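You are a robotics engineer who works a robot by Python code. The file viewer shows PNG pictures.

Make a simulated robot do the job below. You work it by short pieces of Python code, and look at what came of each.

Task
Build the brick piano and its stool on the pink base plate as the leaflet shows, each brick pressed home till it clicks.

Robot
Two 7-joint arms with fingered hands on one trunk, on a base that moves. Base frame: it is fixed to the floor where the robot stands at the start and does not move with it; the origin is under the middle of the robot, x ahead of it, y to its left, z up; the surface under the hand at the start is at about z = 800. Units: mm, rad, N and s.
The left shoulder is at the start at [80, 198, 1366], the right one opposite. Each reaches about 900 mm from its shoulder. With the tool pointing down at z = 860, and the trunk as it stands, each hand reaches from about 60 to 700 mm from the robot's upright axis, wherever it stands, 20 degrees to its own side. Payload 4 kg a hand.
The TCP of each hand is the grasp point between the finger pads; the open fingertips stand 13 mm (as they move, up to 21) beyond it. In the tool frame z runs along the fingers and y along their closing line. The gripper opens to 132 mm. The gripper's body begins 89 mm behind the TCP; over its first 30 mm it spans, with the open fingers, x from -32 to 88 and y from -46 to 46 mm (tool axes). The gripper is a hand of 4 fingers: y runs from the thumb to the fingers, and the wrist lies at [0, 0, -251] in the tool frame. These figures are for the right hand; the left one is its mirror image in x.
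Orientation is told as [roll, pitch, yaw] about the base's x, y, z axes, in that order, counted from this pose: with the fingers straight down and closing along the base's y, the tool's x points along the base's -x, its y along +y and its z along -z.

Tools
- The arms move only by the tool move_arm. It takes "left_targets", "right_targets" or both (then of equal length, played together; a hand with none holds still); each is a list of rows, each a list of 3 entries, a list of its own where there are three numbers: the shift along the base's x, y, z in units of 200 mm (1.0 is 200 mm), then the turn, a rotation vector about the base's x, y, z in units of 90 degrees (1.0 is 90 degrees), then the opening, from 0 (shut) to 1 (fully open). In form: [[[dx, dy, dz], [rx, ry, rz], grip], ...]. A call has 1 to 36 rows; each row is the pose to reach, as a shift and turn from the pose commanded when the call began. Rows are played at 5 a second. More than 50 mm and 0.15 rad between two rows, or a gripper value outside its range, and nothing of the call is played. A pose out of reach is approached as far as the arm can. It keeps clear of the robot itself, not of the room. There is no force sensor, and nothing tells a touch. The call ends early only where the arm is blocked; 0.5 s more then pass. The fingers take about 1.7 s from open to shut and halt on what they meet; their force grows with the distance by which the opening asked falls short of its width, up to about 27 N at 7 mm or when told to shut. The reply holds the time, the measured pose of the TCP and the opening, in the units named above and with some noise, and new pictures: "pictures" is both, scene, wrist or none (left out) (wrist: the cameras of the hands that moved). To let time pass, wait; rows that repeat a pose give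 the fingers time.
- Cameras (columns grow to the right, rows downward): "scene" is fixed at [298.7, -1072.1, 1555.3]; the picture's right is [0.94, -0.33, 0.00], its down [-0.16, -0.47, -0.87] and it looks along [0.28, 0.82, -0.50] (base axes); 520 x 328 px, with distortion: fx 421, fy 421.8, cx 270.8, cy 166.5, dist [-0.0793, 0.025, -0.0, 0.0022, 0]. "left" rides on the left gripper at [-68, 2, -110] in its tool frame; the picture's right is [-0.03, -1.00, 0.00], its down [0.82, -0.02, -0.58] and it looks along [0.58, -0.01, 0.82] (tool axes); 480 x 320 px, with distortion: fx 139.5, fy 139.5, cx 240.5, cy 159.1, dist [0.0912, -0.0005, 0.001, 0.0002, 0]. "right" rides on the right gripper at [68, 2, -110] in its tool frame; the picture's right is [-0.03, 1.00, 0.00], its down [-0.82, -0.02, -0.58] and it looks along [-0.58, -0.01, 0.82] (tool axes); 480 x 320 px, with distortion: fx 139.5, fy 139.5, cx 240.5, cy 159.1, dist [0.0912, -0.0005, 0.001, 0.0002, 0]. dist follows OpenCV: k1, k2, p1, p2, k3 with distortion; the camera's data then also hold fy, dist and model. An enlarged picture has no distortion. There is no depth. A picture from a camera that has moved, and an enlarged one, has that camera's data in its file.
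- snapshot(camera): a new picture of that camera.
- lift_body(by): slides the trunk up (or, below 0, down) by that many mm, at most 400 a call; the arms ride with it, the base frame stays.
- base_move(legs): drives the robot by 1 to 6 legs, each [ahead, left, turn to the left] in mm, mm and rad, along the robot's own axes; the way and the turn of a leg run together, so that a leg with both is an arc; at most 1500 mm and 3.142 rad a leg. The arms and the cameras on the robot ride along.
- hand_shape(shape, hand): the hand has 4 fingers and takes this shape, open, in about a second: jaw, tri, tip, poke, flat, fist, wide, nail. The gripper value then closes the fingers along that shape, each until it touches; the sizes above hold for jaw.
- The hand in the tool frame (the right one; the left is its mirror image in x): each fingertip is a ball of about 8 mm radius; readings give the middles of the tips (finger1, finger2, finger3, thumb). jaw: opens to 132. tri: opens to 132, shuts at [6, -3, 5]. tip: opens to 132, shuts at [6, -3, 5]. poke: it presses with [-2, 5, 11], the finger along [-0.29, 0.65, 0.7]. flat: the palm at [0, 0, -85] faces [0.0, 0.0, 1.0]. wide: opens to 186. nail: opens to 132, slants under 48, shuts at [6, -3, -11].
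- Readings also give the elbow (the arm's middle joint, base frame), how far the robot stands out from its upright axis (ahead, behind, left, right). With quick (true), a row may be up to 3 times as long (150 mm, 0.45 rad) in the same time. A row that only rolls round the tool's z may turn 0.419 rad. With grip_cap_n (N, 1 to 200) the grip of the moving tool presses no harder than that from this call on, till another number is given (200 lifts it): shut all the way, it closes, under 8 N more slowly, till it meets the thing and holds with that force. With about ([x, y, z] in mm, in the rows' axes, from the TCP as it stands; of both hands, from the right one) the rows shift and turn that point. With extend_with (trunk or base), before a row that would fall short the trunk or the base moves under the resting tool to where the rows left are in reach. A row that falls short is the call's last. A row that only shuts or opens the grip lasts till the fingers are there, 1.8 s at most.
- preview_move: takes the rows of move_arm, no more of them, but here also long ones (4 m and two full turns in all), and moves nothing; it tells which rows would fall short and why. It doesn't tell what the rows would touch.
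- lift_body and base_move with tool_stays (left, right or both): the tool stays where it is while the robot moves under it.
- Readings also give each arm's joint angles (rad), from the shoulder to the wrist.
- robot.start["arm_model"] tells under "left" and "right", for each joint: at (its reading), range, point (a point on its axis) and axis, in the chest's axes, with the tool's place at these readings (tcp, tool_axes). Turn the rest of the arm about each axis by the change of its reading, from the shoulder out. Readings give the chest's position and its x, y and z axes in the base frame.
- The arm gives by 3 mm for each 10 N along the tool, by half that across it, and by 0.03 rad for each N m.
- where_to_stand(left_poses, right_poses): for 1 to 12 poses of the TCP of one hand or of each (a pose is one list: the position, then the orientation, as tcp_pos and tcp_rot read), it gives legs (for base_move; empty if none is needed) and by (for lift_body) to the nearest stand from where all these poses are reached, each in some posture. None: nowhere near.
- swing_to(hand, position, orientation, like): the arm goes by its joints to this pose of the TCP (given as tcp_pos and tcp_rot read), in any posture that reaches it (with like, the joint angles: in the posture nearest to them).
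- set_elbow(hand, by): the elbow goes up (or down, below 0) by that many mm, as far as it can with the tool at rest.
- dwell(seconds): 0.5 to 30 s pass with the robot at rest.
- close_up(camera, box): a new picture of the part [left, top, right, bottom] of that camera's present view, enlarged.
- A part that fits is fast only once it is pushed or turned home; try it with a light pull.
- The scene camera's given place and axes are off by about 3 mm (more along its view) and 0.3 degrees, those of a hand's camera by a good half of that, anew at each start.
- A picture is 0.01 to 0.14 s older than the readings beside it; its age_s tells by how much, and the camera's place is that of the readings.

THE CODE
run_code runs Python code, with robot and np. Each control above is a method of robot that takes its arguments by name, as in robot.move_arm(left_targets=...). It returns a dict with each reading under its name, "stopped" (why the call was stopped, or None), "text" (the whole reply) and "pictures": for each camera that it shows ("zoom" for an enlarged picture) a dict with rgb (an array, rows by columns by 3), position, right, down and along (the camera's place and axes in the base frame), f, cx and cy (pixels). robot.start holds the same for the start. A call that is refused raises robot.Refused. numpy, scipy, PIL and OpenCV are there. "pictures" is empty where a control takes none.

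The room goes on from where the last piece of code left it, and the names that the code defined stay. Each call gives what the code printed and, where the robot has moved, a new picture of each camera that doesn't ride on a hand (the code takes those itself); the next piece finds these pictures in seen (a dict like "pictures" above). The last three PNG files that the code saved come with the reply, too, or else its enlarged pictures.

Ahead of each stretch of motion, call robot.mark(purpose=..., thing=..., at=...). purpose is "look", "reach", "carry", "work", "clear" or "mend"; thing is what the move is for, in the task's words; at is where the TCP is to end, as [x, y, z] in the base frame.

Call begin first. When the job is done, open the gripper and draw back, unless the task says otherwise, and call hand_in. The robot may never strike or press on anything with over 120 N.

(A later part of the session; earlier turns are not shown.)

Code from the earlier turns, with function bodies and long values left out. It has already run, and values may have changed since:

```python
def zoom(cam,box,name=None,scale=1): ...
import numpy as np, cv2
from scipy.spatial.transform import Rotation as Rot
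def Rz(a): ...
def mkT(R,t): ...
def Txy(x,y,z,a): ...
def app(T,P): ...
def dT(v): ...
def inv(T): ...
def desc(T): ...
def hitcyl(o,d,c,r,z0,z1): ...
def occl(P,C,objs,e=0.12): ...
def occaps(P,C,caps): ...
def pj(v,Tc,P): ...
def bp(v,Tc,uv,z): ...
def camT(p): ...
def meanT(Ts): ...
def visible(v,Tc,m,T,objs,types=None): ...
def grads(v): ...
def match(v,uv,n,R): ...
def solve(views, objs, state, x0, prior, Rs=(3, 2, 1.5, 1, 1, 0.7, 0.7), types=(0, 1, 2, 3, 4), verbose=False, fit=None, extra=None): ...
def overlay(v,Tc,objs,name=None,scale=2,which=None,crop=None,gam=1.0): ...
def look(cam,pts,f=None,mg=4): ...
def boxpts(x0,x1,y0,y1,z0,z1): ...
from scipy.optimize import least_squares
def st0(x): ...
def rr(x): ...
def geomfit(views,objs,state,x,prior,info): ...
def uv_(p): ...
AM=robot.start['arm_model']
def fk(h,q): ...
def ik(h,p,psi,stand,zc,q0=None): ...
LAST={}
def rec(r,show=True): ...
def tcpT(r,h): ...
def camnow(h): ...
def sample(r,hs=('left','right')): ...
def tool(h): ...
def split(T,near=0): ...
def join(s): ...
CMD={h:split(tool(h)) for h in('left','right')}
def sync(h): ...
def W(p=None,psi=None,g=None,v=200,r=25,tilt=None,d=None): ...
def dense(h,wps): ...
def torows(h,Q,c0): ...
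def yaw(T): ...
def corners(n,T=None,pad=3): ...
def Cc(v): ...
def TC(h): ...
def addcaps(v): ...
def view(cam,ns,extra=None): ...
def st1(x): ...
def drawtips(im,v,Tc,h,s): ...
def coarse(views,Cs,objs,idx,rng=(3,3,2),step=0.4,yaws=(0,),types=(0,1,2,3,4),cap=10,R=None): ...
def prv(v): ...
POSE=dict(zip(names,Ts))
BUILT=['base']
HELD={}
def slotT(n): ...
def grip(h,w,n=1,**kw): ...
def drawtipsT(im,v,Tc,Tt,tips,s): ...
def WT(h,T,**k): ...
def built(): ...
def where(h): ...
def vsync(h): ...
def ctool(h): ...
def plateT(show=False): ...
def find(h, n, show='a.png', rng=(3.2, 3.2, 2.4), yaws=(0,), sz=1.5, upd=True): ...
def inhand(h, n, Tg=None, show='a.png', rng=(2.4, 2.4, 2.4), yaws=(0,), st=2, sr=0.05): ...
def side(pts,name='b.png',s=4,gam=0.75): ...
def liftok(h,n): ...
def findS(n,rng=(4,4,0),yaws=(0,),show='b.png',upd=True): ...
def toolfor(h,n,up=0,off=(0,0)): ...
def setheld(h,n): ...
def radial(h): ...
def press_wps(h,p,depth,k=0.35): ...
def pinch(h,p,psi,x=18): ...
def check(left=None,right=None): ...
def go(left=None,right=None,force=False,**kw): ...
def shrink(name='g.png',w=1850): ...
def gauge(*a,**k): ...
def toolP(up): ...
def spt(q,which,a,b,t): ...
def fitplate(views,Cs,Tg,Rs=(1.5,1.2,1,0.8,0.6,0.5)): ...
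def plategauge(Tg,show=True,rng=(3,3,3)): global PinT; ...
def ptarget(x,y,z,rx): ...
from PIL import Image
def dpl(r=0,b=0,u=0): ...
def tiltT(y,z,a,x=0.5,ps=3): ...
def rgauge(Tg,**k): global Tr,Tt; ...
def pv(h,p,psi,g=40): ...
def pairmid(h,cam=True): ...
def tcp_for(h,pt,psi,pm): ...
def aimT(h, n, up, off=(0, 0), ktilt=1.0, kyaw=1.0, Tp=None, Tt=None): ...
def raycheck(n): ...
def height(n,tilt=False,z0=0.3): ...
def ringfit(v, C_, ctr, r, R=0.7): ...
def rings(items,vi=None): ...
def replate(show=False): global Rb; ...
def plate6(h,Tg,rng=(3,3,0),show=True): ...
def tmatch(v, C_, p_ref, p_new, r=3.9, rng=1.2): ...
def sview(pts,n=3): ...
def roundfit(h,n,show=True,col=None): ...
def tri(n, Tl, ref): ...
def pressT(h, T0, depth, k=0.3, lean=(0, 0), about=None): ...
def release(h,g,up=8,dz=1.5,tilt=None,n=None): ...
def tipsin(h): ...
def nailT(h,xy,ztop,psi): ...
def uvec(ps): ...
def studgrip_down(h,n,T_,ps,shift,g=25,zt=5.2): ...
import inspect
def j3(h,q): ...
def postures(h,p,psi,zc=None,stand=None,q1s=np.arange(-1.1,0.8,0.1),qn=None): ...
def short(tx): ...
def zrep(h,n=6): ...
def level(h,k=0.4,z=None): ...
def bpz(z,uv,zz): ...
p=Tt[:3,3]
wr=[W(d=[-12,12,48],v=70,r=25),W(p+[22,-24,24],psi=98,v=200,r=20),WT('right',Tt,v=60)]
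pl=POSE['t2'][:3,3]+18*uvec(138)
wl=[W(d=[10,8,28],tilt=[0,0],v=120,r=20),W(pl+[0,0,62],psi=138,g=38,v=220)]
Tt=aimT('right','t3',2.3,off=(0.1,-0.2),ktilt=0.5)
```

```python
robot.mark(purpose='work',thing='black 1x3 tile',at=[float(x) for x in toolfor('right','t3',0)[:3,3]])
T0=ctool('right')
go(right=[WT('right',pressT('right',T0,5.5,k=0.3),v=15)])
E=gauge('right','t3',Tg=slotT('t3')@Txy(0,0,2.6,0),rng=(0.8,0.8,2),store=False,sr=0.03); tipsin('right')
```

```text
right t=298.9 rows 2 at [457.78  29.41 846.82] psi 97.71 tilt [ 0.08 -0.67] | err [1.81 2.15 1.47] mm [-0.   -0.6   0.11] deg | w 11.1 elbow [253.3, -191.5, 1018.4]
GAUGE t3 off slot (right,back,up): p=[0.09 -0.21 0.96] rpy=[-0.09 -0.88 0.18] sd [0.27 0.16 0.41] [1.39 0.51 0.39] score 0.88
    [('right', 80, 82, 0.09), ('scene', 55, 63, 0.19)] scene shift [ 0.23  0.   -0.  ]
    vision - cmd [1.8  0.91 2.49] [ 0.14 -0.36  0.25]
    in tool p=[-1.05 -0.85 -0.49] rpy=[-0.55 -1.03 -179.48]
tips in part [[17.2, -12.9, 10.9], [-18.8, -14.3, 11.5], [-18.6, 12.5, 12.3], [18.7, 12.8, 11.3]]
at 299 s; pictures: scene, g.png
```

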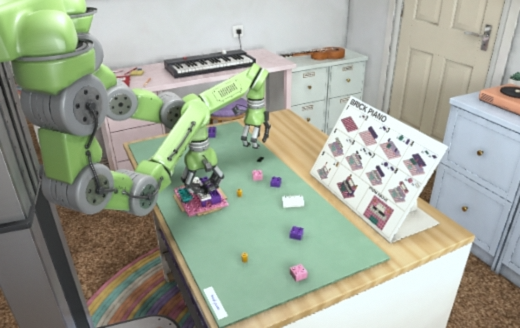

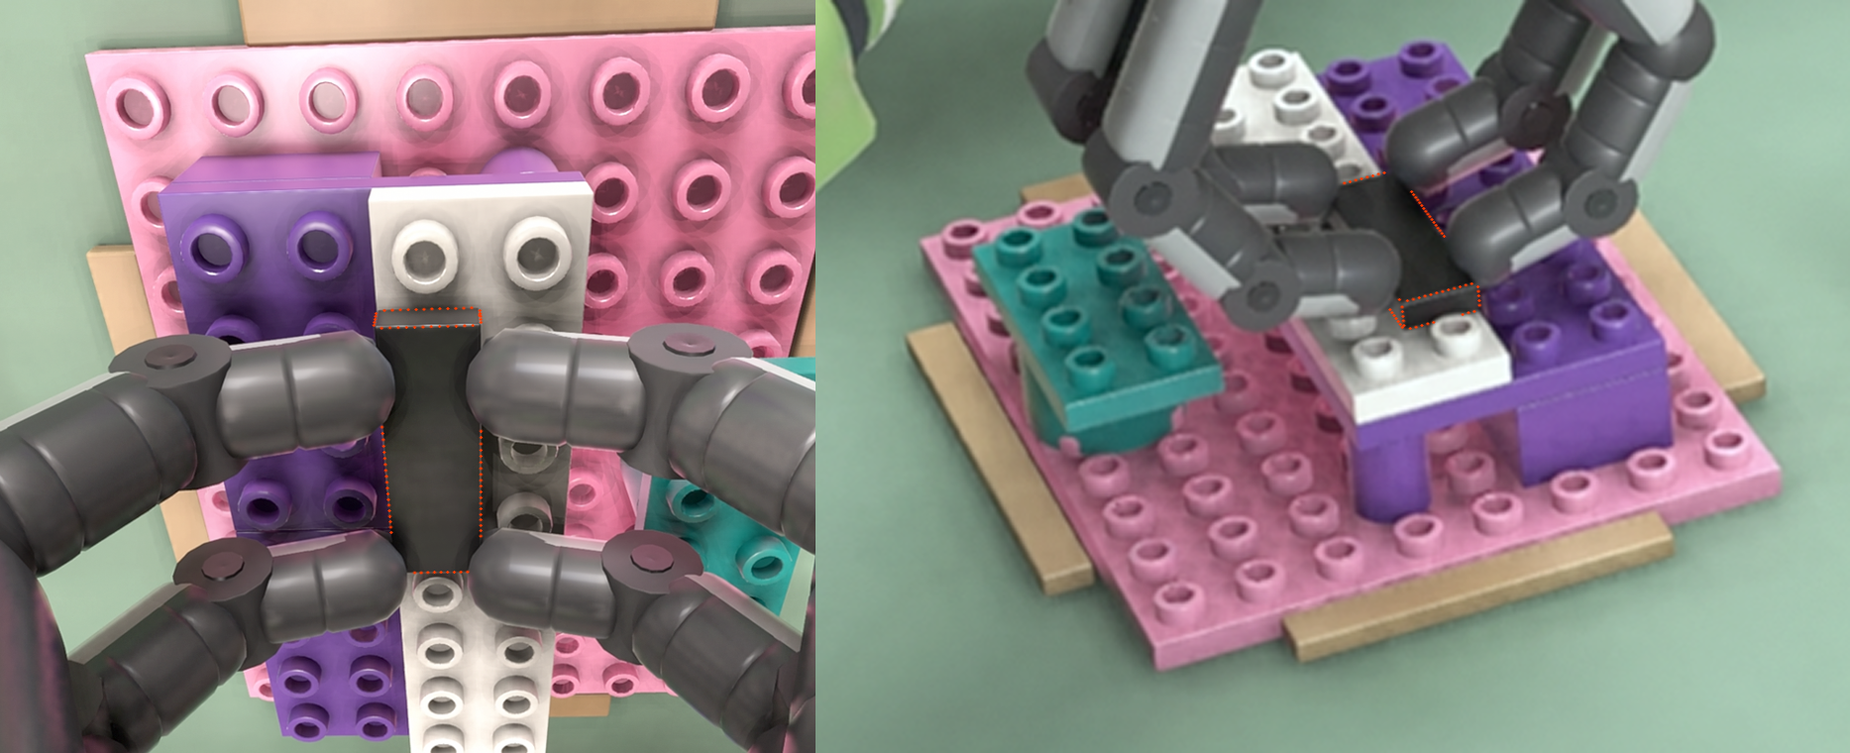

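```python
release('right',17,up=0,dz=0.0)
HELD['right']=None
Tp=slotT('t3'); top=Tp[:3,3]+[0,0,6.4-1.7]
go(right=[W(top+[0,0,4.5],tilt=[0,0],psi=yaw(Tp)+180,v=30)])
r=grip('right',3)
go(right=[W(top+[0,0,-10]-0.28*10*radial('right'),v=22)])
E=gauge('right','t3',Tg=slotT('t3')@Txy(0,0,0.3,0),rng=(0.8,0.8,1.2),store=False,sr=0.03); print(LAST['right_fingertips'])
```

```text
vision - cmd [1.8  0.91 2.49] [ 0.14 -0.36  0.25]
right t=299.3 rows 1 at [457.41  30.98 847.47] psi 97.77 tilt [ 0.01 -0.35] | err [-0.37  2.8  -0.36] mm [-0.21  0.08  0.17] deg | w 10.8 elbow [253.2, -190.3, 1015.4]
[[18.2, 15.2, -10.2], [-17.2, 16.1, -11.0], [-18.1, -16.4, -10.9], [19.2, -16.1, -11.3]]
right t=301.1 rows 2 at [459.35  28.46 855.86] psi 98.18 tilt [ 0.13 -0.  ] | err [0.39 1.09 0.27] mm [ 0.13 -0.    0.01] deg | w 16.9 elbow [253.2, -193.5, 1023.1]
right t=302.4 width 3.0 tips [[18.0, 9.5, -10.8], [-18.2, 9.0, -11.9], [-18.4, -7.6, -11.7], [19.1, -8.7, -11.5]] off [0.04 1.22 0.22]
right t=303.7 rows 4 at [458.79  27.83 848.48] psi 98.12 tilt [ 0.43 -0.25] | err [1.67 2.57 7.4 ] mm [ 0.43 -0.25 -0.05] deg | w 4.0 elbow [255.6, -193.6, 1015.9]
GAUGE t3 off slot (right,back,up): p=[-0.03 -0.21 0.12] rpy=[0.01 -0.86 0.32] sd [0.33 0.19 0.57] [1.57 0.9  0.73] score 0.85
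    [('right', 45, 46, 0.03), ('scene', 37, 46, 0.14)] scene shift [0.34 0.   0.  ]
    vision - cmd [2.49 1.03 7.6 ] [ 0.51 -0.15 -0.04]
    in tool p=[1.16 0.71 -2.19] rpy=[-0.21 -1.34 -179.64]
[[18.6, 9.0, -12.3], [-17.8, 9.8, -12.2], [-18.1, -9.4, -11.1], [19.1, -8.8, -12.1]]
at 304 s; pictures: scene, g.png
```

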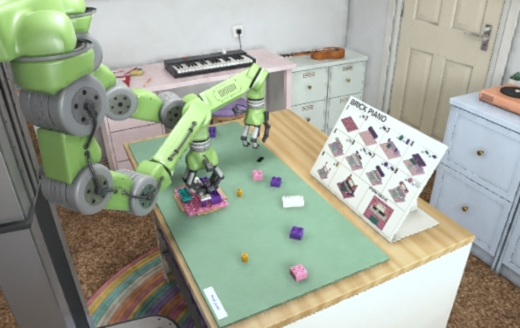

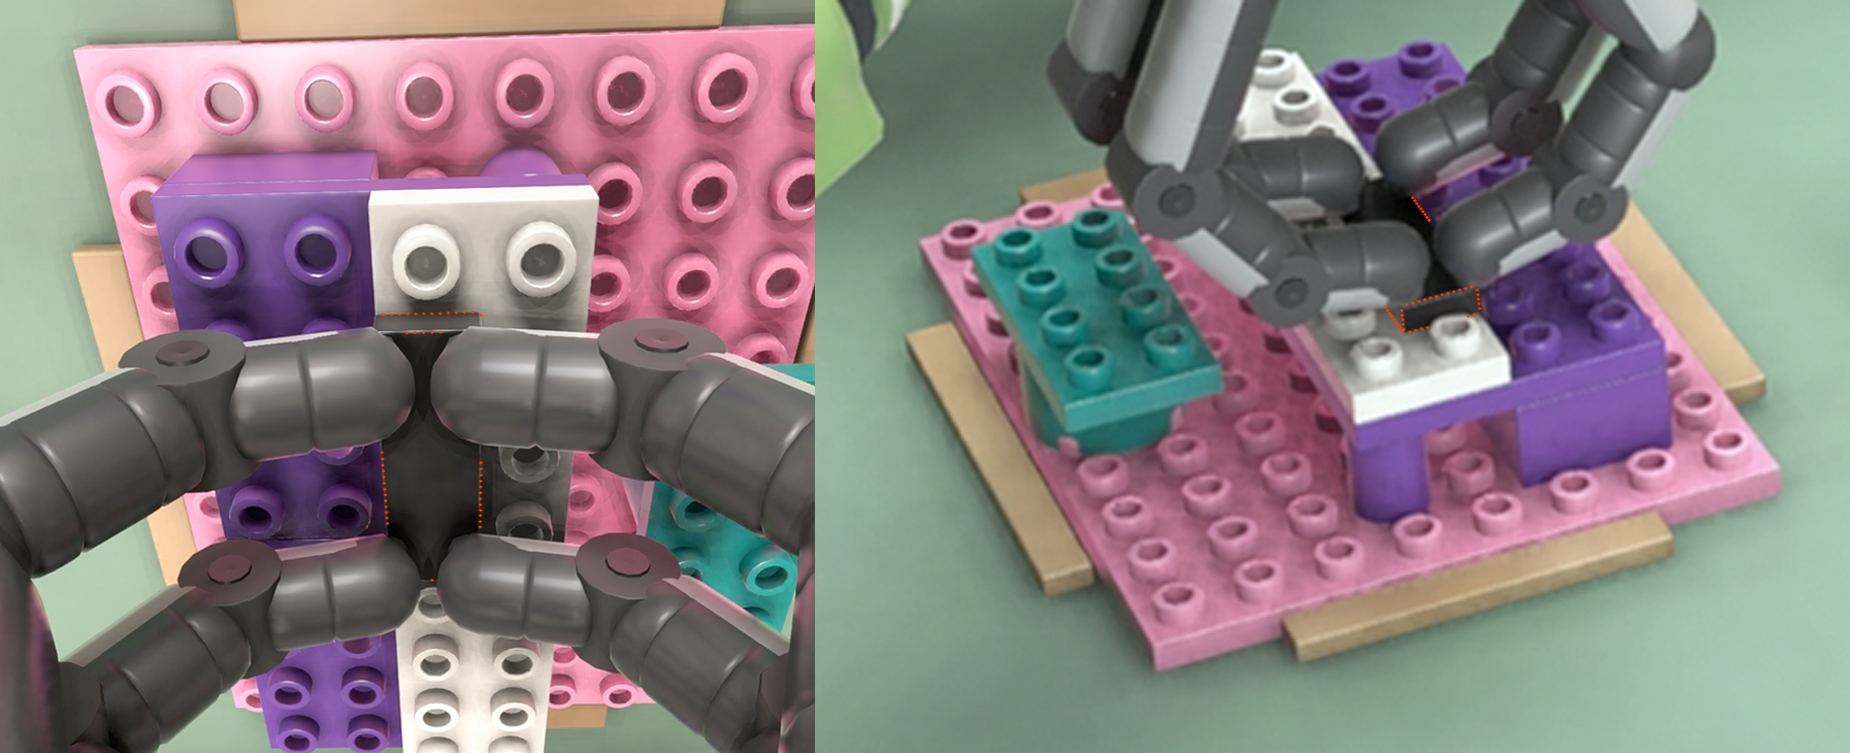

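```python
robot.mark(purpose='clear',thing='black 1x3 tile',at=[float(x) for x in tool('right')[:3,3]+[0,0,14]])
s=vsync('right')
go(right=[W(s[:3]+[0,0,4],v=40,r=1),W(s[:3]+[0,0,15],g=26,v=40)])
replate()
E=gauge('right','t3',Tg=slotT('t3'),rng=(0.8,0.8,1.2),store=False,sr=0.03,show=False)
z=zoom('scene',[186,176,226,202]); im=(255*(z['rgb']/255.)**0.7).astype(np.uint8); Image.fromarray(im).resize((im.shape[1]*2,im.shape[0]*2),Image.LANCZOS).save('a.png')
z=zoom('right',[205,115,275,185]); im=(255*(z['rgb']/255.)**0.7).astype(np.uint8); Image.fromarray(im).resize((im.shape[1]*2,im.shape[0]*2),Image.LANCZOS).save('b.png')
```

```text
vision - cmd [2.49 1.03 7.6 ] [ 0.51 -0.15 -0.04]
right t=305.0 rows 4 at [459.3   29.47 863.64] psi 98.10 tilt [0.03 0.08] | err [-0.31  3.17 -0.04] mm [ 0.03  0.08 -0.07] deg | w 22.5 elbow [255.9, -193.1, 1022.2]
plate moved [-0.28 -0.03] deg 0.03 score 0.80 vs home p=[0.71 0.78 0.00] rpy=[0.00 0.00 0.03]
GAUGE t3 off slot (right,back,up): p=[-0.65 -0.01 -0.85] rpy=[0.19 -0.12 0.33] sd [0.27 0.15 0.4 ] [1.35 0.53 0.25] score 0.88
    [('right', 114, 114, 0.07), ('scene', 81, 88, 0.2)] scene shift [ 0.03  0.09 -0.01]
    vision - cmd [0.46 0.82 0.37] [ 0.2   0.14 -0.01]
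    in tool p=[1.00 1.31 -18.53] rpy=[0.30 -0.34 -179.63]
at 305 s; pictures: scene, a.png, b.png
```

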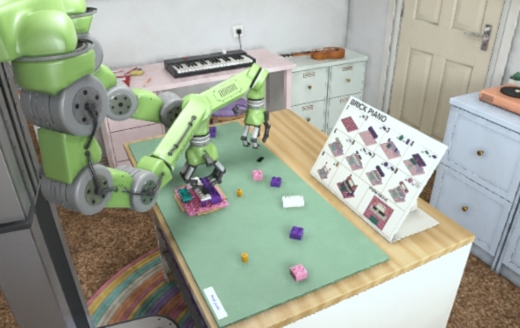

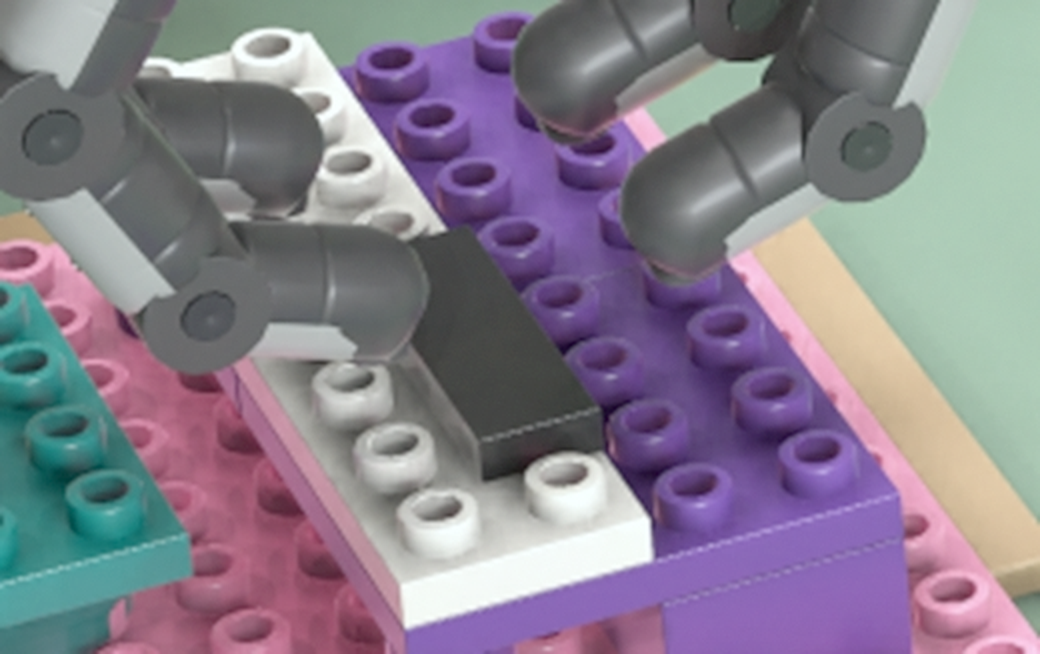

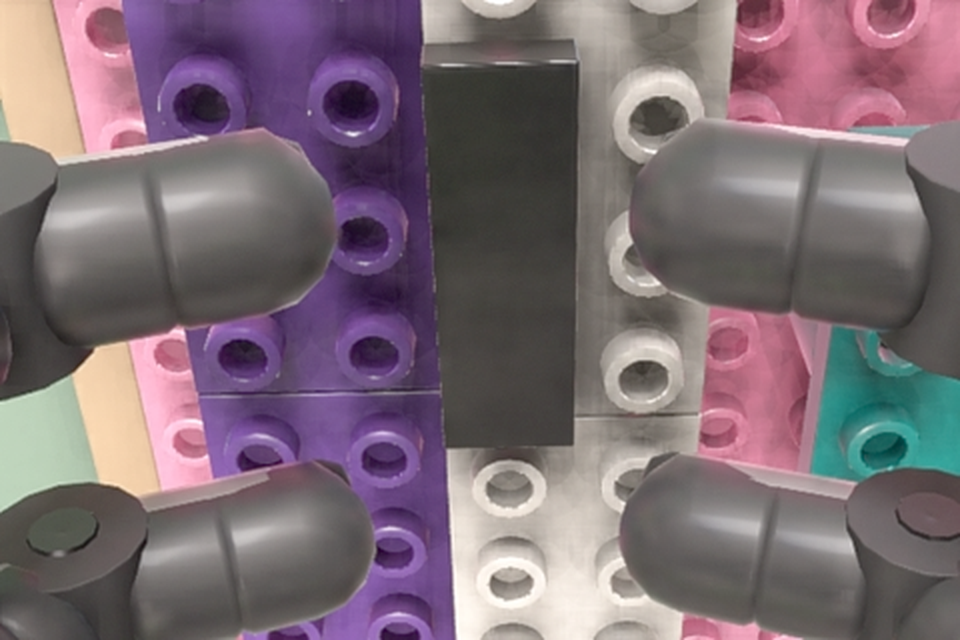

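```python
height('t3',tilt=True)
BUILT.append('t3')
Image.new('RGB',(8,8)).save('n.png')
```

```text
HEIGHT t3 right+scene 0.12±0.20 tilt [ 0.04 -1.11] | right 0.15±0.23 tilt [-0.23 -1.02] | scene 0.10±0.44 tilt [ 0.51 -1.41]
at 305 s; pictures: n.png
```

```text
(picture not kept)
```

```python
def tv(psi,th):
    a=np.radians(psi); return np.array([np.sin(a),-np.cos(a)])*np.radians(th)
def Ttilt(pt,psi,th,toolpt):
    R=join(np.r_[0,0,0,tv(psi,th),np.radians(psi)])[:3,:3]; return mkT(R,np.asarray(pt)-R@np.asarray(toolpt))
def ikT(h,T,q0,q1=None,zc=None):
    stand=LAST['robot x, y, heading']; zc=LAST['chest position'][2] if zc is None else zc
    Tc=Txy(stand[0],stand[1],zc,stand[2]); Tt=inv(Tc)@T; lo,hi=np.array(AM[h]['range']).T
    def r(q):
        F,_=fk(h,q); return np.r_[F[:3,3]-Tt[:3,3],200*Rot.from_matrix(F[:3,:3]@Tt[:3,:3].T).as_rotvec(),0.5*(q-q0)]
    s=least_squares(r,np.clip(q0,lo+.02,hi-.02),bounds=(lo+.01,hi-.01),max_nfev=60); return s.x,np.linalg.norm(s.fun[:6]),app(Tc,fk(h,s.x)[1])
print(LAST['left_joint angles'])
for site in ([620,400],[690,330],[560,360]):
  for psi in (50,70,90,110):
    T1=Ttilt([site[0],site[1],820],psi,78,[18,0,-2])
    wp=[W([690,260,850],psi=130,v=100),W([site[0],site[1],850],psi=psi,tilt=tv(psi,40)),WT('left',T1)]
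    tx=short(check(left=wp)[1])
    pts,t=dense('left',wp); q=np.array(LAST['left_joint angles'])
    for s in pts[::12].tolist()+[pts[-1]]: q,e,P=ikT('left',join(np.array(s)),q)
    print(site,psi,tx,np.round(q,2),'err %.1f'%e,'elbow',np.round(P[3]),'J6',np.round(P[5]),'J7',np.round(P[6]))
```

```text
[0.225, 0.464, 0.482, 0.909, 2.253, 2.36, -0.281]
[620, 400] 50 ok [ 0.32 -0.14  0.16  1.47  1.67  0.64 -0.35] err 0.0 elbow [181. 118. 950.] J6 [466. 216. 889.] J7 [510. 269. 875.]
[620, 400] 70 ok [ 0.15 -0.01  0.27  1.18  1.4   1.23 -0.31] err 0.0 elbow [244. 126. 964.] J6 [538. 174. 889.] J7 [561. 239. 875.]
[620, 400] 90 ok [ 0.09  0.3   0.24  0.77  1.23  1.71 -0.3 ] err 0.0 elbow [ 335.  130. 1000.] J6 [620. 160. 889.] J7 [620. 228. 875.]
[620, 400] 110  row 24 (row 24: the arm is stretched; short by 3.0 mm and 0.105 rad; the [ 0.1   0.94 -0.21  0.33  1.23  1.98 -0.1 ] err 13.2 elbow [ 439.  144. 1083.] J6 [685. 172. 902.] J7 [665. 237. 885.]
[690, 330] 50 ok [ 0.08  0.01  0.19  1.26  1.52  0.91 -0.29] err 0.0 elbow [238. 119. 959.] J6 [536. 146. 889.] J7 [580. 199. 875.]
[690, 330] 70 ok [-0.03  0.26  0.21  0.9   1.31  1.43 -0.27] err 0.0 elbow [317. 110. 988.] J6 [608. 104. 889.] J7 [631. 169. 875.]
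[690, 330] 90  row 23, 24 (row 23: the arm would meet the other arm; short by 2.0 mm an [-0.05  0.92 -0.21  0.33  1.22  1.79 -0.03] err 5.7 elbow [ 438.  101. 1080.] J6 [683.  91. 895.] J7 [684. 159. 879.]
[690, 330] 110  row 18, 19, 20, 21, 22, 23, 24 (row 18: the arm is stretched; short by 2 [-0.03  0.99 -0.21  0.33  1.3   1.97 -0.11] err 47.5 elbow [ 451.  107. 1099.] J6 [709. 102. 932.] J7 [696. 167. 910.]
[560, 360] 50 ok [ 0.25 -0.36  0.19  1.64  1.61  0.72 -0.31] err 0.0 elbow [115.  99. 955.] J6 [406. 176. 889.] J7 [450. 229. 875.]
[560, 360] 70 ok [ 0.06 -0.25  0.35  1.36  1.37  1.35 -0.36] err 0.0 elbow [179. 114. 958.] J6 [478. 134. 889.] J7 [501. 199. 875.]
[560, 360] 90 ok [ 0.01 -0.01  0.42  0.99  1.19  1.84 -0.42] err 0.0 elbow [265. 115. 977.] J6 [560. 120. 889.] J7 [560. 188. 875.]
[560, 360] 110 ok [ 0.04  0.39  0.32  0.53  1.08  2.23 -0.39] err 0.0 elbow [ 366.  122. 1024.] J6 [642. 134. 889.] J7 [619. 199. 875.]
at 305 s; pictures: scene
```

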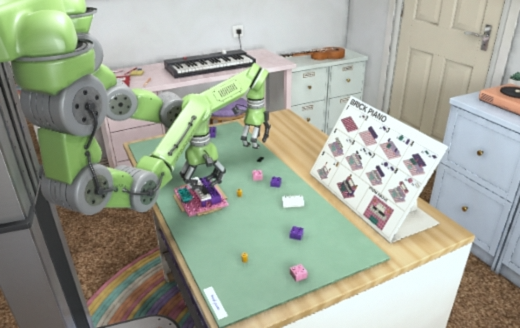

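```python
T2=findS('t2',rng=(3,3,0),yaws=(-4,-2,0,2,4),show='b.png')
ps=yaw(T2)+90; p2=T2[:3,3]+20*uvec(ps); print(ps,p2)
robot.mark(purpose='mend',thing='black 1x2 tile that fell upside down',at=[float(x) for x in p2])
go(left=[W(p2+[0,0,17],psi=ps,tilt=[0,0],g=35,v=50)],right=[W(d=[5,-8,40],v=120,r=25),W([630,-205,1000],psi=140,tilt=[0,0],v=200)])
F2=find('left','t2',show='a.png')
```

```text
view 0 obj 0 n 124 / 129 med 0.35 px (0.22 mm)
scene t2 p=[703.83 224.06 807.99] rpy=[0.00 0.00 46.91] moved [-4.07  1.46] score 0.91
136.9056712166703 [689.225551   237.72763448 807.99      ]
left t=307.8 rows 11 at [687.97 239.8  823.7 ] psi 136.78 tilt [0.   0.11] | err [-1.25  2.07 -1.29] mm [ 0.    0.11 -0.12] deg | w 35.4 elbow [389.1, 164.2, 1051.5]
right t=307.8 rows 11 at [ 631.67 -201.24  999.55] psi 140.13 tilt [0.21 0.09] | err [ 1.67  3.76 -0.45] mm [0.21 0.09 0.13] deg | w 24.6 elbow [338.8, -257.7, 1155.7]
 view 0 obj 0 n 109 / 113 med 0.48 px (0.09 mm)
found t2 p=[705.97 221.73 807.85] rpy=[0.00 0.00 46.50] vs map [ 2.14 -2.33 -0.14] cmd-rep [ 1.25 -2.07  1.29] sd [0.39 0.34 0.67 0.01] score 0.84
at 308 s; pictures: scene, b.png, a.png
```

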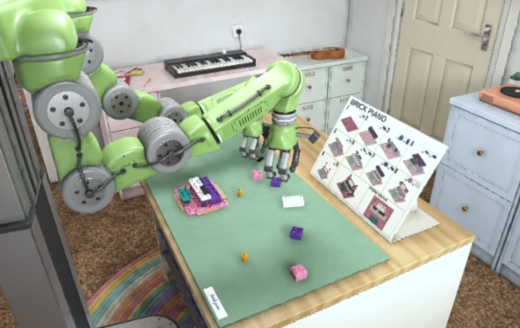

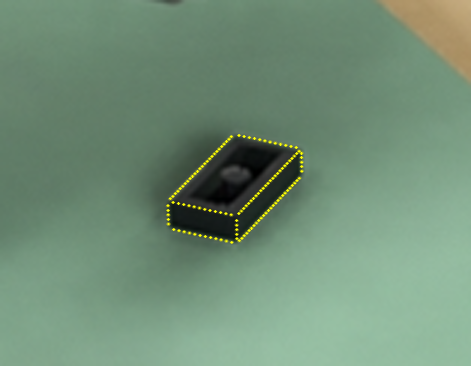

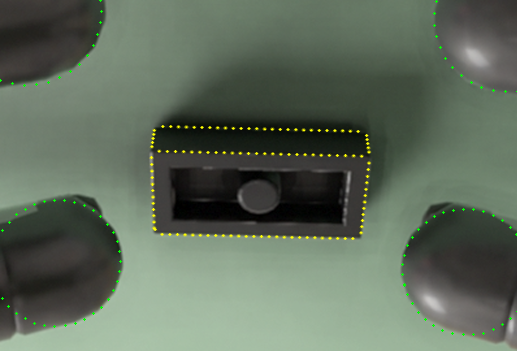

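```python
ps=yaw(F2)+90; q=F2[:3,3]+19.6*uvec(ps)-0.3*radial('left'); q[2]=808.3
go(left=[W(q+[0,0,8],psi=ps,tilt=[0,0],v=30,r=1),W(q,v=18)])
T=inhand('left','t2',F2,rng=(2.4,2.4,2.4),show='a.png',sr=0.01); tipsin('left')
```

```text
left t=309.0 rows 4 at [691.52 236.08 807.07] psi 136.56 tilt [0.2  0.31] | err [ 0.06  0.92 -1.23] mm [0.2  0.31 0.06] deg | w 35.4 elbow [388.2, 162.2, 1048.1]
 view 0 obj 0 n 110 / 112 med 0.36 px (0.06 mm)
held t2 in tool p=[-18.07 -0.14 -0.09] rpy=[0.14 -0.02 -89.81] sd [0.12 0.48 0.56] [0.49 0.54 0.66] score 0.83
tips in part [[-26.2, 36.4, 10.9], [-26.2, 0.4, 11.0], [26.1, 0.4, 11.5], [26.0, 36.4, 10.5]]
at 309 s; pictures: scene, a.png
```

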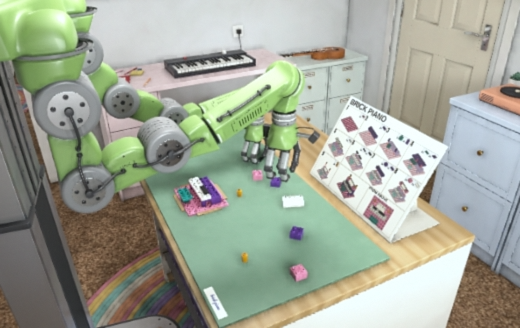

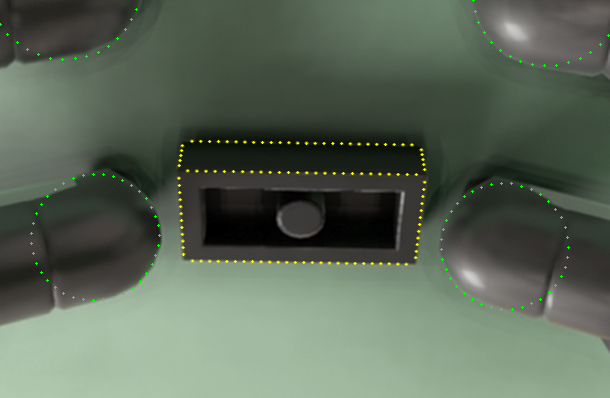

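```python
r=grip('left',0,grip_cap_n=3)
T=inhand('left','t2',rng=(1.6,1.6,1.6),show='a.png',sr=0.03); tipsin('left')
go(left=[W(d=[0,0,10],v=30)])
T=inhand('left','t2',rng=(1.6,1.6,2.4),show='b.png',sr=0.03); tipsin('left')
```

```text
left t=314.1 width 10.6 tips [[-19.1, 3.9, -10.6], [18.5, 22.6, -11.4], [18.3, -21.9, -10.2], [-19.0, -9.5, -10.7]] off [-0.1   1.05 -1.12]
 view 0 obj 0 n 75 / 80 med 0.21 px (0.04 mm)
held t2 in tool p=[-18.56 -0.57 -0.47] rpy=[0.22 -0.09 -89.71] sd [0.33 0.97 1.08] [0.94 1.49 1.36] score 0.81
tips in part [[-4.3, 37.7, 10.9], [-23.2, 0.2, 11.9], [21.3, 0.2, 10.6], [9.1, 37.6, 11.0]]
left t=318.6 rows 2 at [690.82 235.19 817.21] psi 136.38 tilt [0.24 0.34] | err [-0.64  0.04 -1.09] mm [ 0.24  0.34 -0.12] deg | w 10.6 elbow [388.5, 165.0, 1045.8]
 view 0 obj 0 n 80 / 83 med 0.16 px (0.03 mm)
held t2 in tool p=[-19.15 -0.85 -1.21] rpy=[0.07 -0.07 -89.68] sd [0.32 0.84 0.96] [0.91 1.48 1.3 ] score 0.94
tips in part [[-4.5, 38.3, 11.8], [-23.4, 0.8, 12.6], [21.1, 0.8, 11.4], [8.9, 38.1, 11.8]]
at 322 s; pictures: scene, a.png, b.png
```

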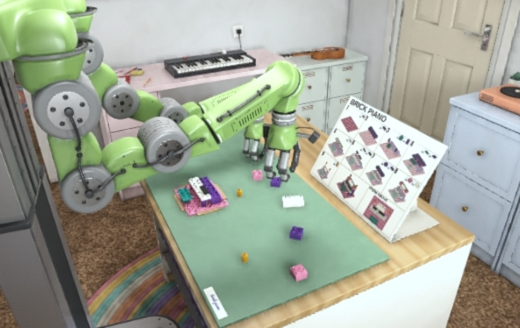

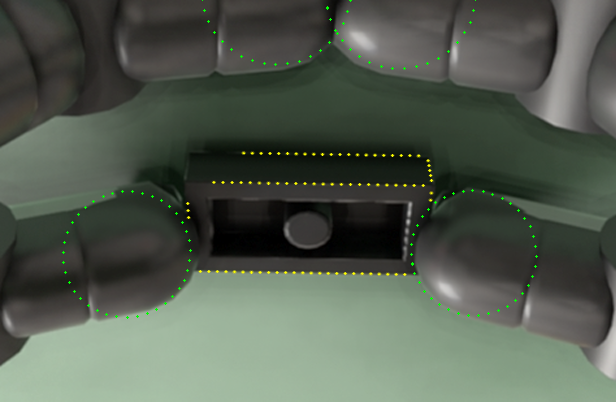

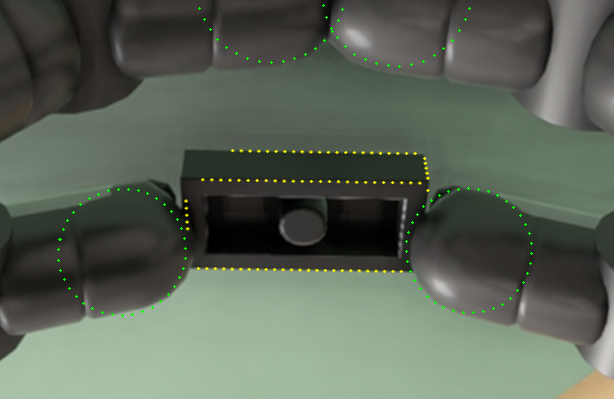

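```python
T=inhand('left','t2',rng=(1.6,1.6,2.4),show='b.png',sr=0.03); tipsin('left')
```

```text
view 0 obj 0 n 83 / 85 med 0.16 px (0.03 mm)
held t2 in tool p=[-19.55 -0.97 -1.66] rpy=[-0.23 -0.15 -89.57] sd [0.28 0.76 0.87] [0.89 1.47 1.27] score 0.92
tips in part [[-4.5, 38.6, 12.4], [-23.5, 1.2, 13.1], [21.0, 1.0, 11.8], [8.9, 38.4, 12.5]]
at 327 s; pictures: b.png
```

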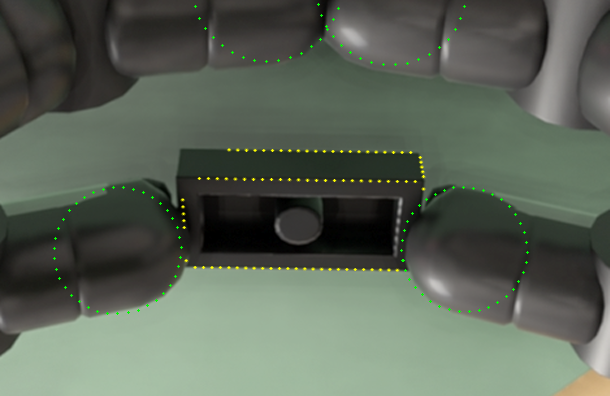

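```python
tp=[18,0,-2]; site=np.array([660,420.])
keys=[([703,245,830],124,2,50),([696,285,833],106,12,90),([684,345,833],84,34,90),([668,400,830],68,62,70),([site[0],site[1],822.5],65,80,40)]
wp=[WT('left',Ttilt(k[0],k[1],k[2],tp),v=k[3],r=20) for k in keys]
pts,t=dense('left',wp); q=np.array(LAST['left_joint angles'])
for s in pts[::30].tolist()+[pts[-1]]:
    q,e,P=ikT('left',join(np.array(s)),q); print(np.round(app(join(np.array(s)),np.array(tp,float))),'err %.1f'%e,'elbow',np.round(P[3]),'J6',np.round(P[5]))
robot.mark(purpose='mend',thing='black 1x2 tile that fell upside down',at=[float(x) for x in pts[-1][:3]])
go(left=wp)
print(LAST['left_joint angles'],LAST['left_fingertips'])
r=robot.snapshot(camera='left'); Image.fromarray(r['pictures']['left']['rgb']).resize((960,640),Image.LANCZOS).save('a.png')
z=zoom('left',[205,150,275,210]); im=(255*(z['rgb']/255.)**0.7).astype(np.uint8); Image.fromarray(im).resize((im.shape[1]*2,im.shape[0]*2),Image.LANCZOS).save('b.png')
```

```text
[705. 223. 820.] err 0.0 elbow [ 393.  166. 1054.] J6 [ 692.  235. 1070.]
[704. 231. 824.] err 0.0 elbow [ 396.  169. 1059.] J6 [ 694.  242. 1074.]
[700. 263. 831.] err 0.0 elbow [ 404.  175. 1071.] J6 [ 701.  252. 1081.]
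[699. 265. 832.] err 0.0 elbow [ 405.  175. 1071.] J6 [ 702.  252. 1081.]
[692. 305. 833.] err 0.0 elbow [ 395.  168. 1063.] J6 [ 694.  240. 1074.]
[689. 319. 833.] err 0.0 elbow [ 386.  163. 1054.] J6 [ 685.  232. 1067.]
[677. 366. 832.] err 0.0 elbow [ 335.  147. 1012.] J6 [ 635.  209. 1022.]
[675. 375. 831.] err 0.0 elbow [ 321.  145. 1004.] J6 [ 622.  206. 1008.]
[664. 410. 826.] err 0.0 elbow [276. 136. 976.] J6 [572. 199. 925.]
[661. 417. 823.] err 0.0 elbow [270. 136. 971.] J6 [561. 200. 894.]
[660. 420. 822.] err 0.0 elbow [270. 136. 970.] J6 [558. 200. 883.]
left t=331.1 rows 17 at [661.3  424.97 839.45] psi 64.74 tilt [ 72.35 -34.19] | err [-0.85  0.35 -0.42] mm [-0.15 -0.39 -0.26] deg | w 10.3 elbow [265.8, 134.5, 969.5]
[0.223, 0.108, 0.169, 1.117, 1.374, 1.031, -0.187] [[-19.1, 3.9, -10.6], [18.3, 19.3, -11.7], [18.2, -20.4, -12.0], [-19.0, -9.5, -10.7]]
at 331 s; pictures: scene, a.png, b.png
```

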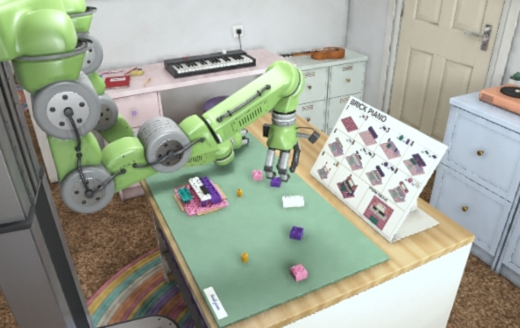

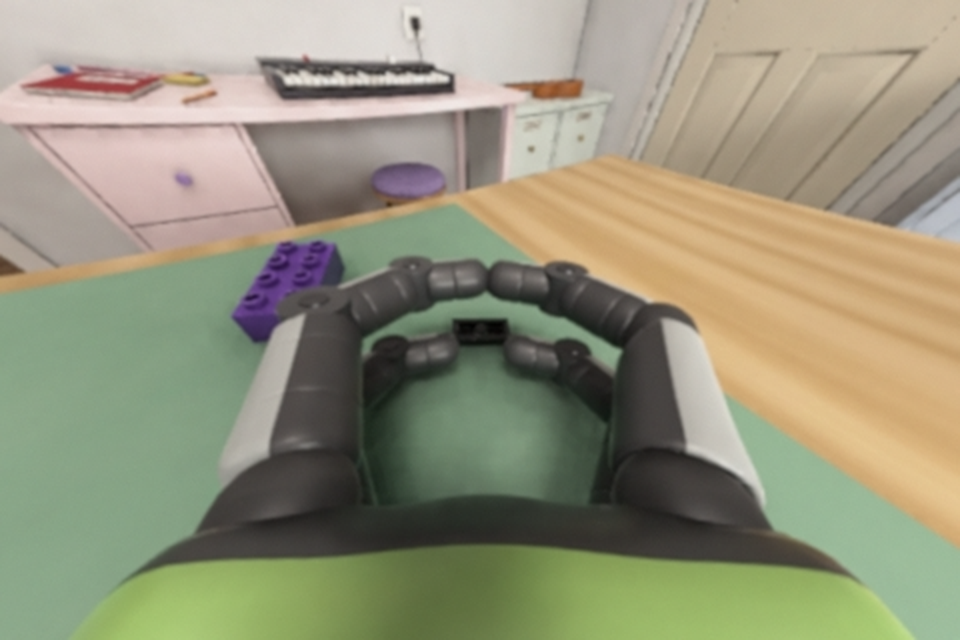

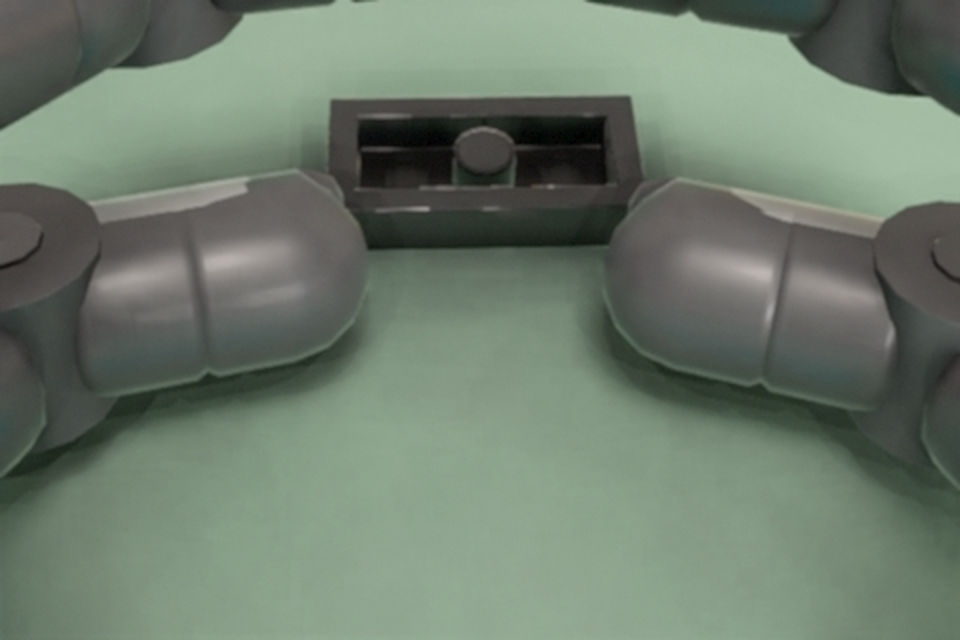

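```python
Tt=tool('left'); c=app(Tt,np.array([16,0,6.]))
v=look('left',corners('t2',Txy(c[0],c[1],c[2]-3,np.radians(155)),pad=24)); C_=Cc(v)
print(C_, v['rgb'].shape, [k for k in v])
im=(255*(v['rgb']/255.)**0.7).astype(np.uint8); Image.fromarray(im).resize((im.shape[1]*2,im.shape[0]*2),Image.LANCZOS).save('b.png')
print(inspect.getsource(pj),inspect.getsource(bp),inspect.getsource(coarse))
```

```text
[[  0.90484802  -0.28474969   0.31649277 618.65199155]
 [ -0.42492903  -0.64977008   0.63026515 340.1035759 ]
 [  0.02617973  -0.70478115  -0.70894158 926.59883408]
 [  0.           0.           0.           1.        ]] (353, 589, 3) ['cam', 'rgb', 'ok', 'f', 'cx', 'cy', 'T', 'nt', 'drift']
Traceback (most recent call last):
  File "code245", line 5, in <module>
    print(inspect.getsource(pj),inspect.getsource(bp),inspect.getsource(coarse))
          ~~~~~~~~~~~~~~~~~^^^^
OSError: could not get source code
at 331 s; pictures: b.png
```

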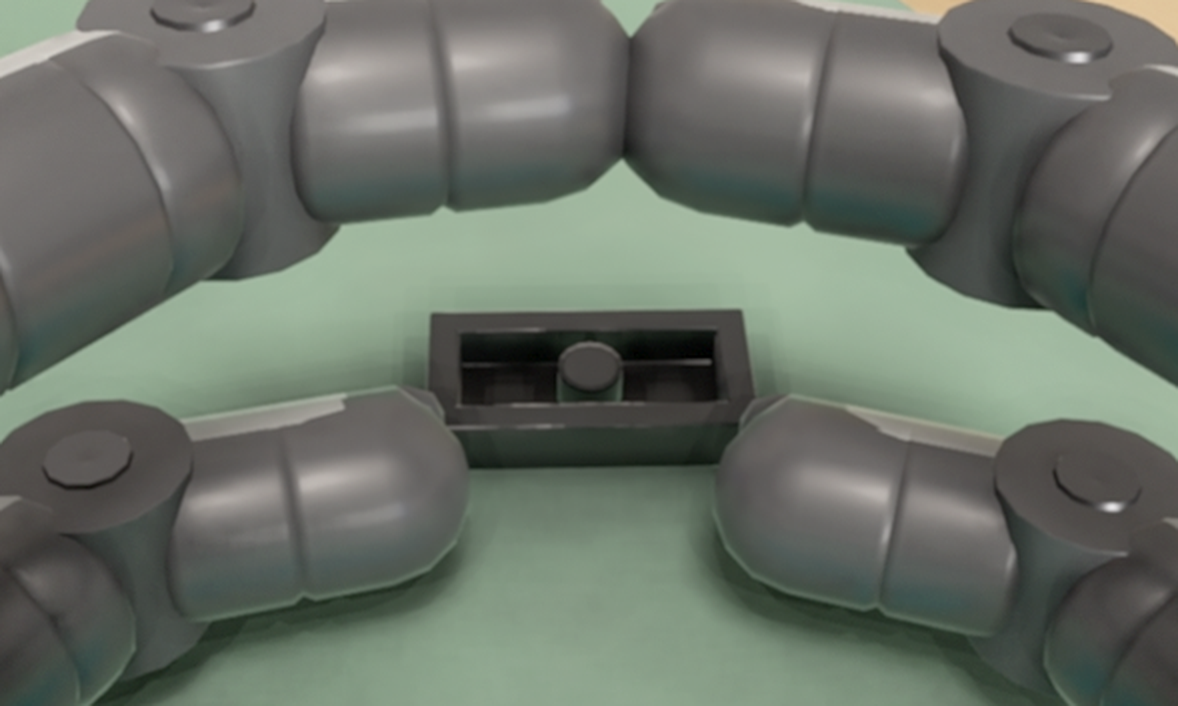

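```python
def pjv(v,C_,P):
    Q=app(inv(C_),np.asarray(P,float)); return np.stack([v['f']*Q[...,0]/Q[...,2]+v['cx'],v['f']*Q[...,1]/Q[...,2]+v['cy']],-1)
print(v['f'],v['cx'],v['cy'])
uv=np.array([[430,314],[742,310],[428,429],[756,424]])/2; 
Pm=np.array([[15.9,-7.9,6.4],[-15.9,-7.9,6.4],[15.9,7.9,6.4],[-15.9,7.9,6.4]])
T0=Txy(c[0],c[1],808,np.radians(155))
def res(x):
    T=T0@dT(x); a=pjv(v,C_,app(T,Pm))-uv; b=pjv(v,C_,app(T,np.array([[0,7.9,0.]])))[0,1]-465/2
    return np.r_[a.ravel(),b]
s=least_squares(res,np.zeros(6)); Tq=T0@dT(s.x); print(desc(Tq),np.round(s.fun,1))
print('in tool',np.round(app(inv(Tt),app(Tq,np.array([[0,0,3.2],[0,7.9,6.4],[0,7.9,0],[0,-7.9,6.4]]))),1))
print('tips world',np.round(app(Tt,np.array(LAST['left_fingertips'],float)),1))
Image.new('RGB',(8,8)).save('n.png')
```

```text
780 295.5208202067479 155.64466227496337
p=[666.26 434.70 805.87] rpy=[0.80 0.33 157.03] [ 1.3 -0.5 -1.2 -0.5 -0.5 -0.3  0.5 -0.4  1.8]
in tool [[28.  -0.3 16.1]
 [26.1 -0.6  7.8]
 [32.4 -0.6  8.8]
 [23.6  0.  23.3]]
tips world [[654.7 420.2 860.1]
 [637.6 419.9 823.4]
 [673.4 402.7 823.6]
 [666.8 414.4 860. ]]
at 331 s; pictures: n.png
```

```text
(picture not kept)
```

```python
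HELD['left']=None
POSE['t2']=Txy(665.5,432.8,807.99,np.radians(157))
F2=find('left','t2',show='a.png',rng=(2.4,2.4,2.4),yaws=(-2,0,2),sz=1.0)
print(np.round(app(ctool('left'),np.array(LAST['left_fingertips'],float)),1)); print(np.round(CMD['left'],3), np.round(split(tool('left'),CMD['left'][5]),3))
```

```text
view 0 obj 0 n 75 / 85 med 0.40 px (0.08 mm)
found t2 p=[666.47 433.10 808.03] rpy=[0.00 0.00 157.60] vs map [0.97 0.3  0.04] cmd-rep [ 0.85 -0.35  0.42] sd [0.5  0.67 0.86 0.02] score 0.87
[[655.6 419.8 860.5]
 [638.4 419.5 823.9]
 [674.3 402.4 824. ]
 [667.7 414.  860.4]]
[662.153 424.618 839.879   1.264  -0.593   1.132] [661.3   424.968 839.455   1.263  -0.597   1.13 ]
at 331 s; pictures: a.png
```

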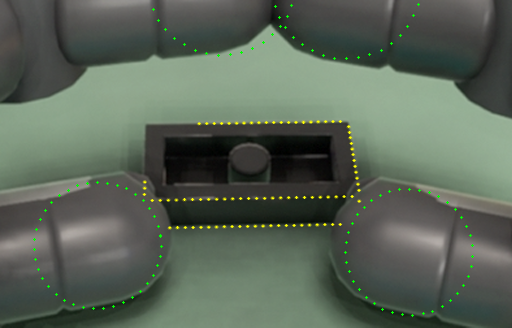

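```python
ps=yaw(F2)-90; u=uvec(ps); BP=[18,0,-11]
b=F2[:3,3]-(7.9-3.8)*u; b[2]=808+8.6
Ta=Ttilt(b-19*u+[0,0,5.5],ps,78.5,BP); Tb=Ttilt(b-10*u+[0,0,0.6],ps,78,BP); Tc=Ttilt(b,ps,78,BP)
robot.mark(purpose='mend',thing='black 1x2 tile that fell upside down',at=[float(x) for x in Tc[:3,3]])
r=grip('left',40,grip_cap_n=200)
go(left=[WT('left',Tb,v=25,r=3),WT('left',Tc,v=20)])
POSE['t2']=F2.copy()
F2b=find('left','t2',show='a.png',rng=(2.4,2.4,2.4),sz=1.0)
print('balls in tile frame',np.round(app(inv(F2b)@ctool('left'),np.array(LAST['left_fingertips'],float)),1))
print('balls world (reported)',np.round(app(tool('left'),np.array(LAST['left_fingertips'],float)),1))
```

```text
left t=332.1 width 45.3 tips [[-18.5, 26.2, -9.7], [18.0, 27.1, -10.6], [17.3, -26.2, -10.4], [-18.3, -27.9, -10.0]] off [-0.78  0.44 -0.25]
left t=333.6 rows 5 at [669.01 441.5  831.41] psi 67.58 tilt [ 72.49 -29.64] | err [-1.42 -1.21 -0.51] mm [ 0.37  0.08 -0.02] deg | w 39.1 elbow [290.9, 143.7, 977.8]
 view 0 obj 0 n 112 / 112 med 0.29 px (0.05 mm)
found t2 p=[665.63 433.82 808.13] rpy=[0.00 0.00 157.10] vs map [-0.84  0.72  0.11] cmd-rep [1.42 1.21 0.51] sd [0.16 0.33 0.48 0.01] score 0.98
balls in tile frame [[ 26.3  -3.   43.4]
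 [ 26.7   4.8   9. ]
 [-29.3   3.6   7.9]
 [-29.   -4.3  43.7]]
balls world (reported) [[641.1 445.5 851. ]
 [637.7 438.6 816.6]
 [689.8 418.  815.4]
 [692.6 425.3 851.3]]
at 334 s; pictures: scene, a.png
```

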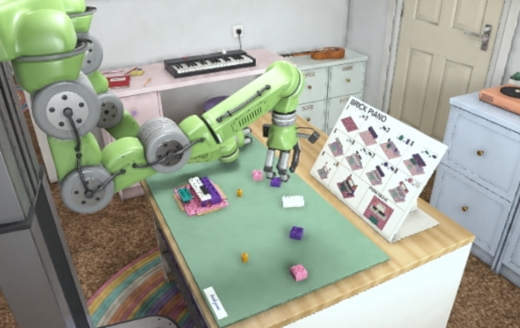

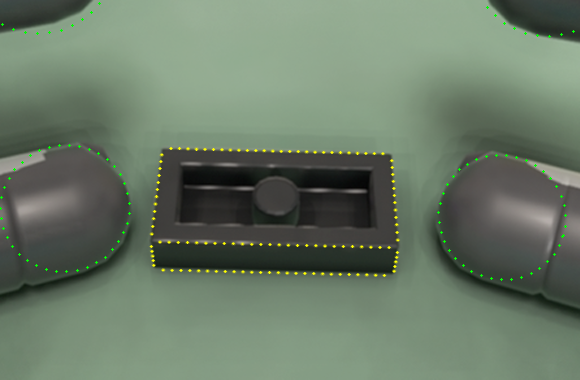

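```python
go(left=[W(d=1.3*F2b[:3,0]+[0,0,-0.3],g=35,v=10)],grip_cap_n=4)
r=grip('left',27.5,grip_cap_n=4)
F2c=find('left','t2',show='a.png',rng=(2.4,2.4,2.4),sz=1.0)
print('balls in tile frame',np.round(app(inv(F2c)@ctool('left'),np.array(LAST['left_fingertips'],float)),1))
```

```text
left t=334.2 rows 1 at [669.65 442.86 831.83] psi 67.81 tilt [ 72.39 -29.57] | err [ 0.41 -0.37  0.21] mm [0.09 0.11 0.22] deg | w 35.6 elbow [290.9, 143.7, 977.8]
left t=335.1 width 27.3 tips [[-17.5, 20.2, -11.2], [17.5, 23.2, -11.6], [17.3, -21.1, -10.5], [-17.9, -20.7, -11.0]] off [ 0.1  -0.62  0.35]
 view 0 obj 0 n 92 / 92 med 0.34 px (0.06 mm)
found t2 p=[665.19 433.09 807.14] rpy=[0.00 0.00 157.55] vs map [-1.28 -0.01 -0.88] cmd-rep [-0.1   0.62 -0.35] sd [0.21 0.43 0.62 0.01] score 0.96
balls in tile frame [[ 20.3  -3.5  43.9]
 [ 23.3   4.1   9.7]
 [-21.    2.8   9.7]
 [-20.6  -3.9  44.2]]
at 335 s; pictures: scene, a.png
```

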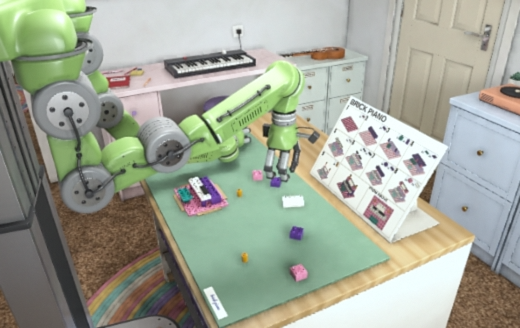

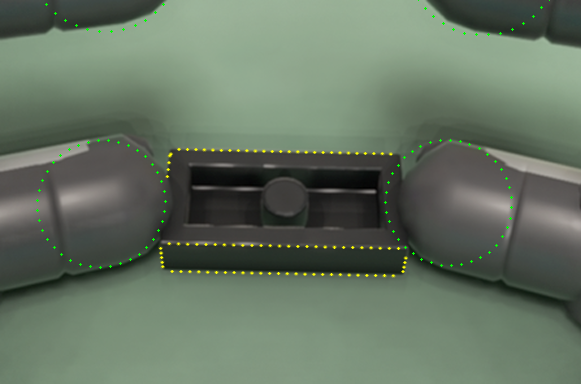

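```python
b0=app(ctool('left'),np.array(BP,float)); ps=np.degrees(CMD['left'][5]); print(b0,ps)
keys=[(5,77,25),(11,66,60),(13,45,60),(13,22,60),(11,5,60),(8.2,-4,30)]
wp=[WT('left',Ttilt(b0+[0,0,k[0]],ps,k[1],BP),v=k[2],r=3) for k in keys]
go(left=wp)
print(LAST['left_fingertips'])
Tt=tool('left'); c=app(Tt,np.array([18,0,-4.]))
v=look('left',corners('t2',Txy(c[0],c[1],c[2]-3,np.radians(157)),pad=24)); C_=Cc(v)
im=(255*(v['rgb']/255.)**0.7).astype(np.uint8); Image.fromarray(im).resize((im.shape[1]*2,im.shape[0]*2),Image.LANCZOS).save('b.png')
```

```text
[663.74976753 429.85461681 816.25250148] 67.69163401175463
left t=338.0 rows 12 at [668.33 447.11 811.27] psi 67.51 tilt [-2.06  1.13] | err [-1.94  1.36 -0.95] mm [ 1.64 -0.39 -0.19] deg | w 27.8 elbow [432.1, 292.9, 1167.9]
[[-17.9, 21.2, -10.7], [18.2, 22.0, -11.5], [17.3, -21.1, -10.5], [-18.4, -22.3, -11.1]]
at 338 s; pictures: scene, b.png
```

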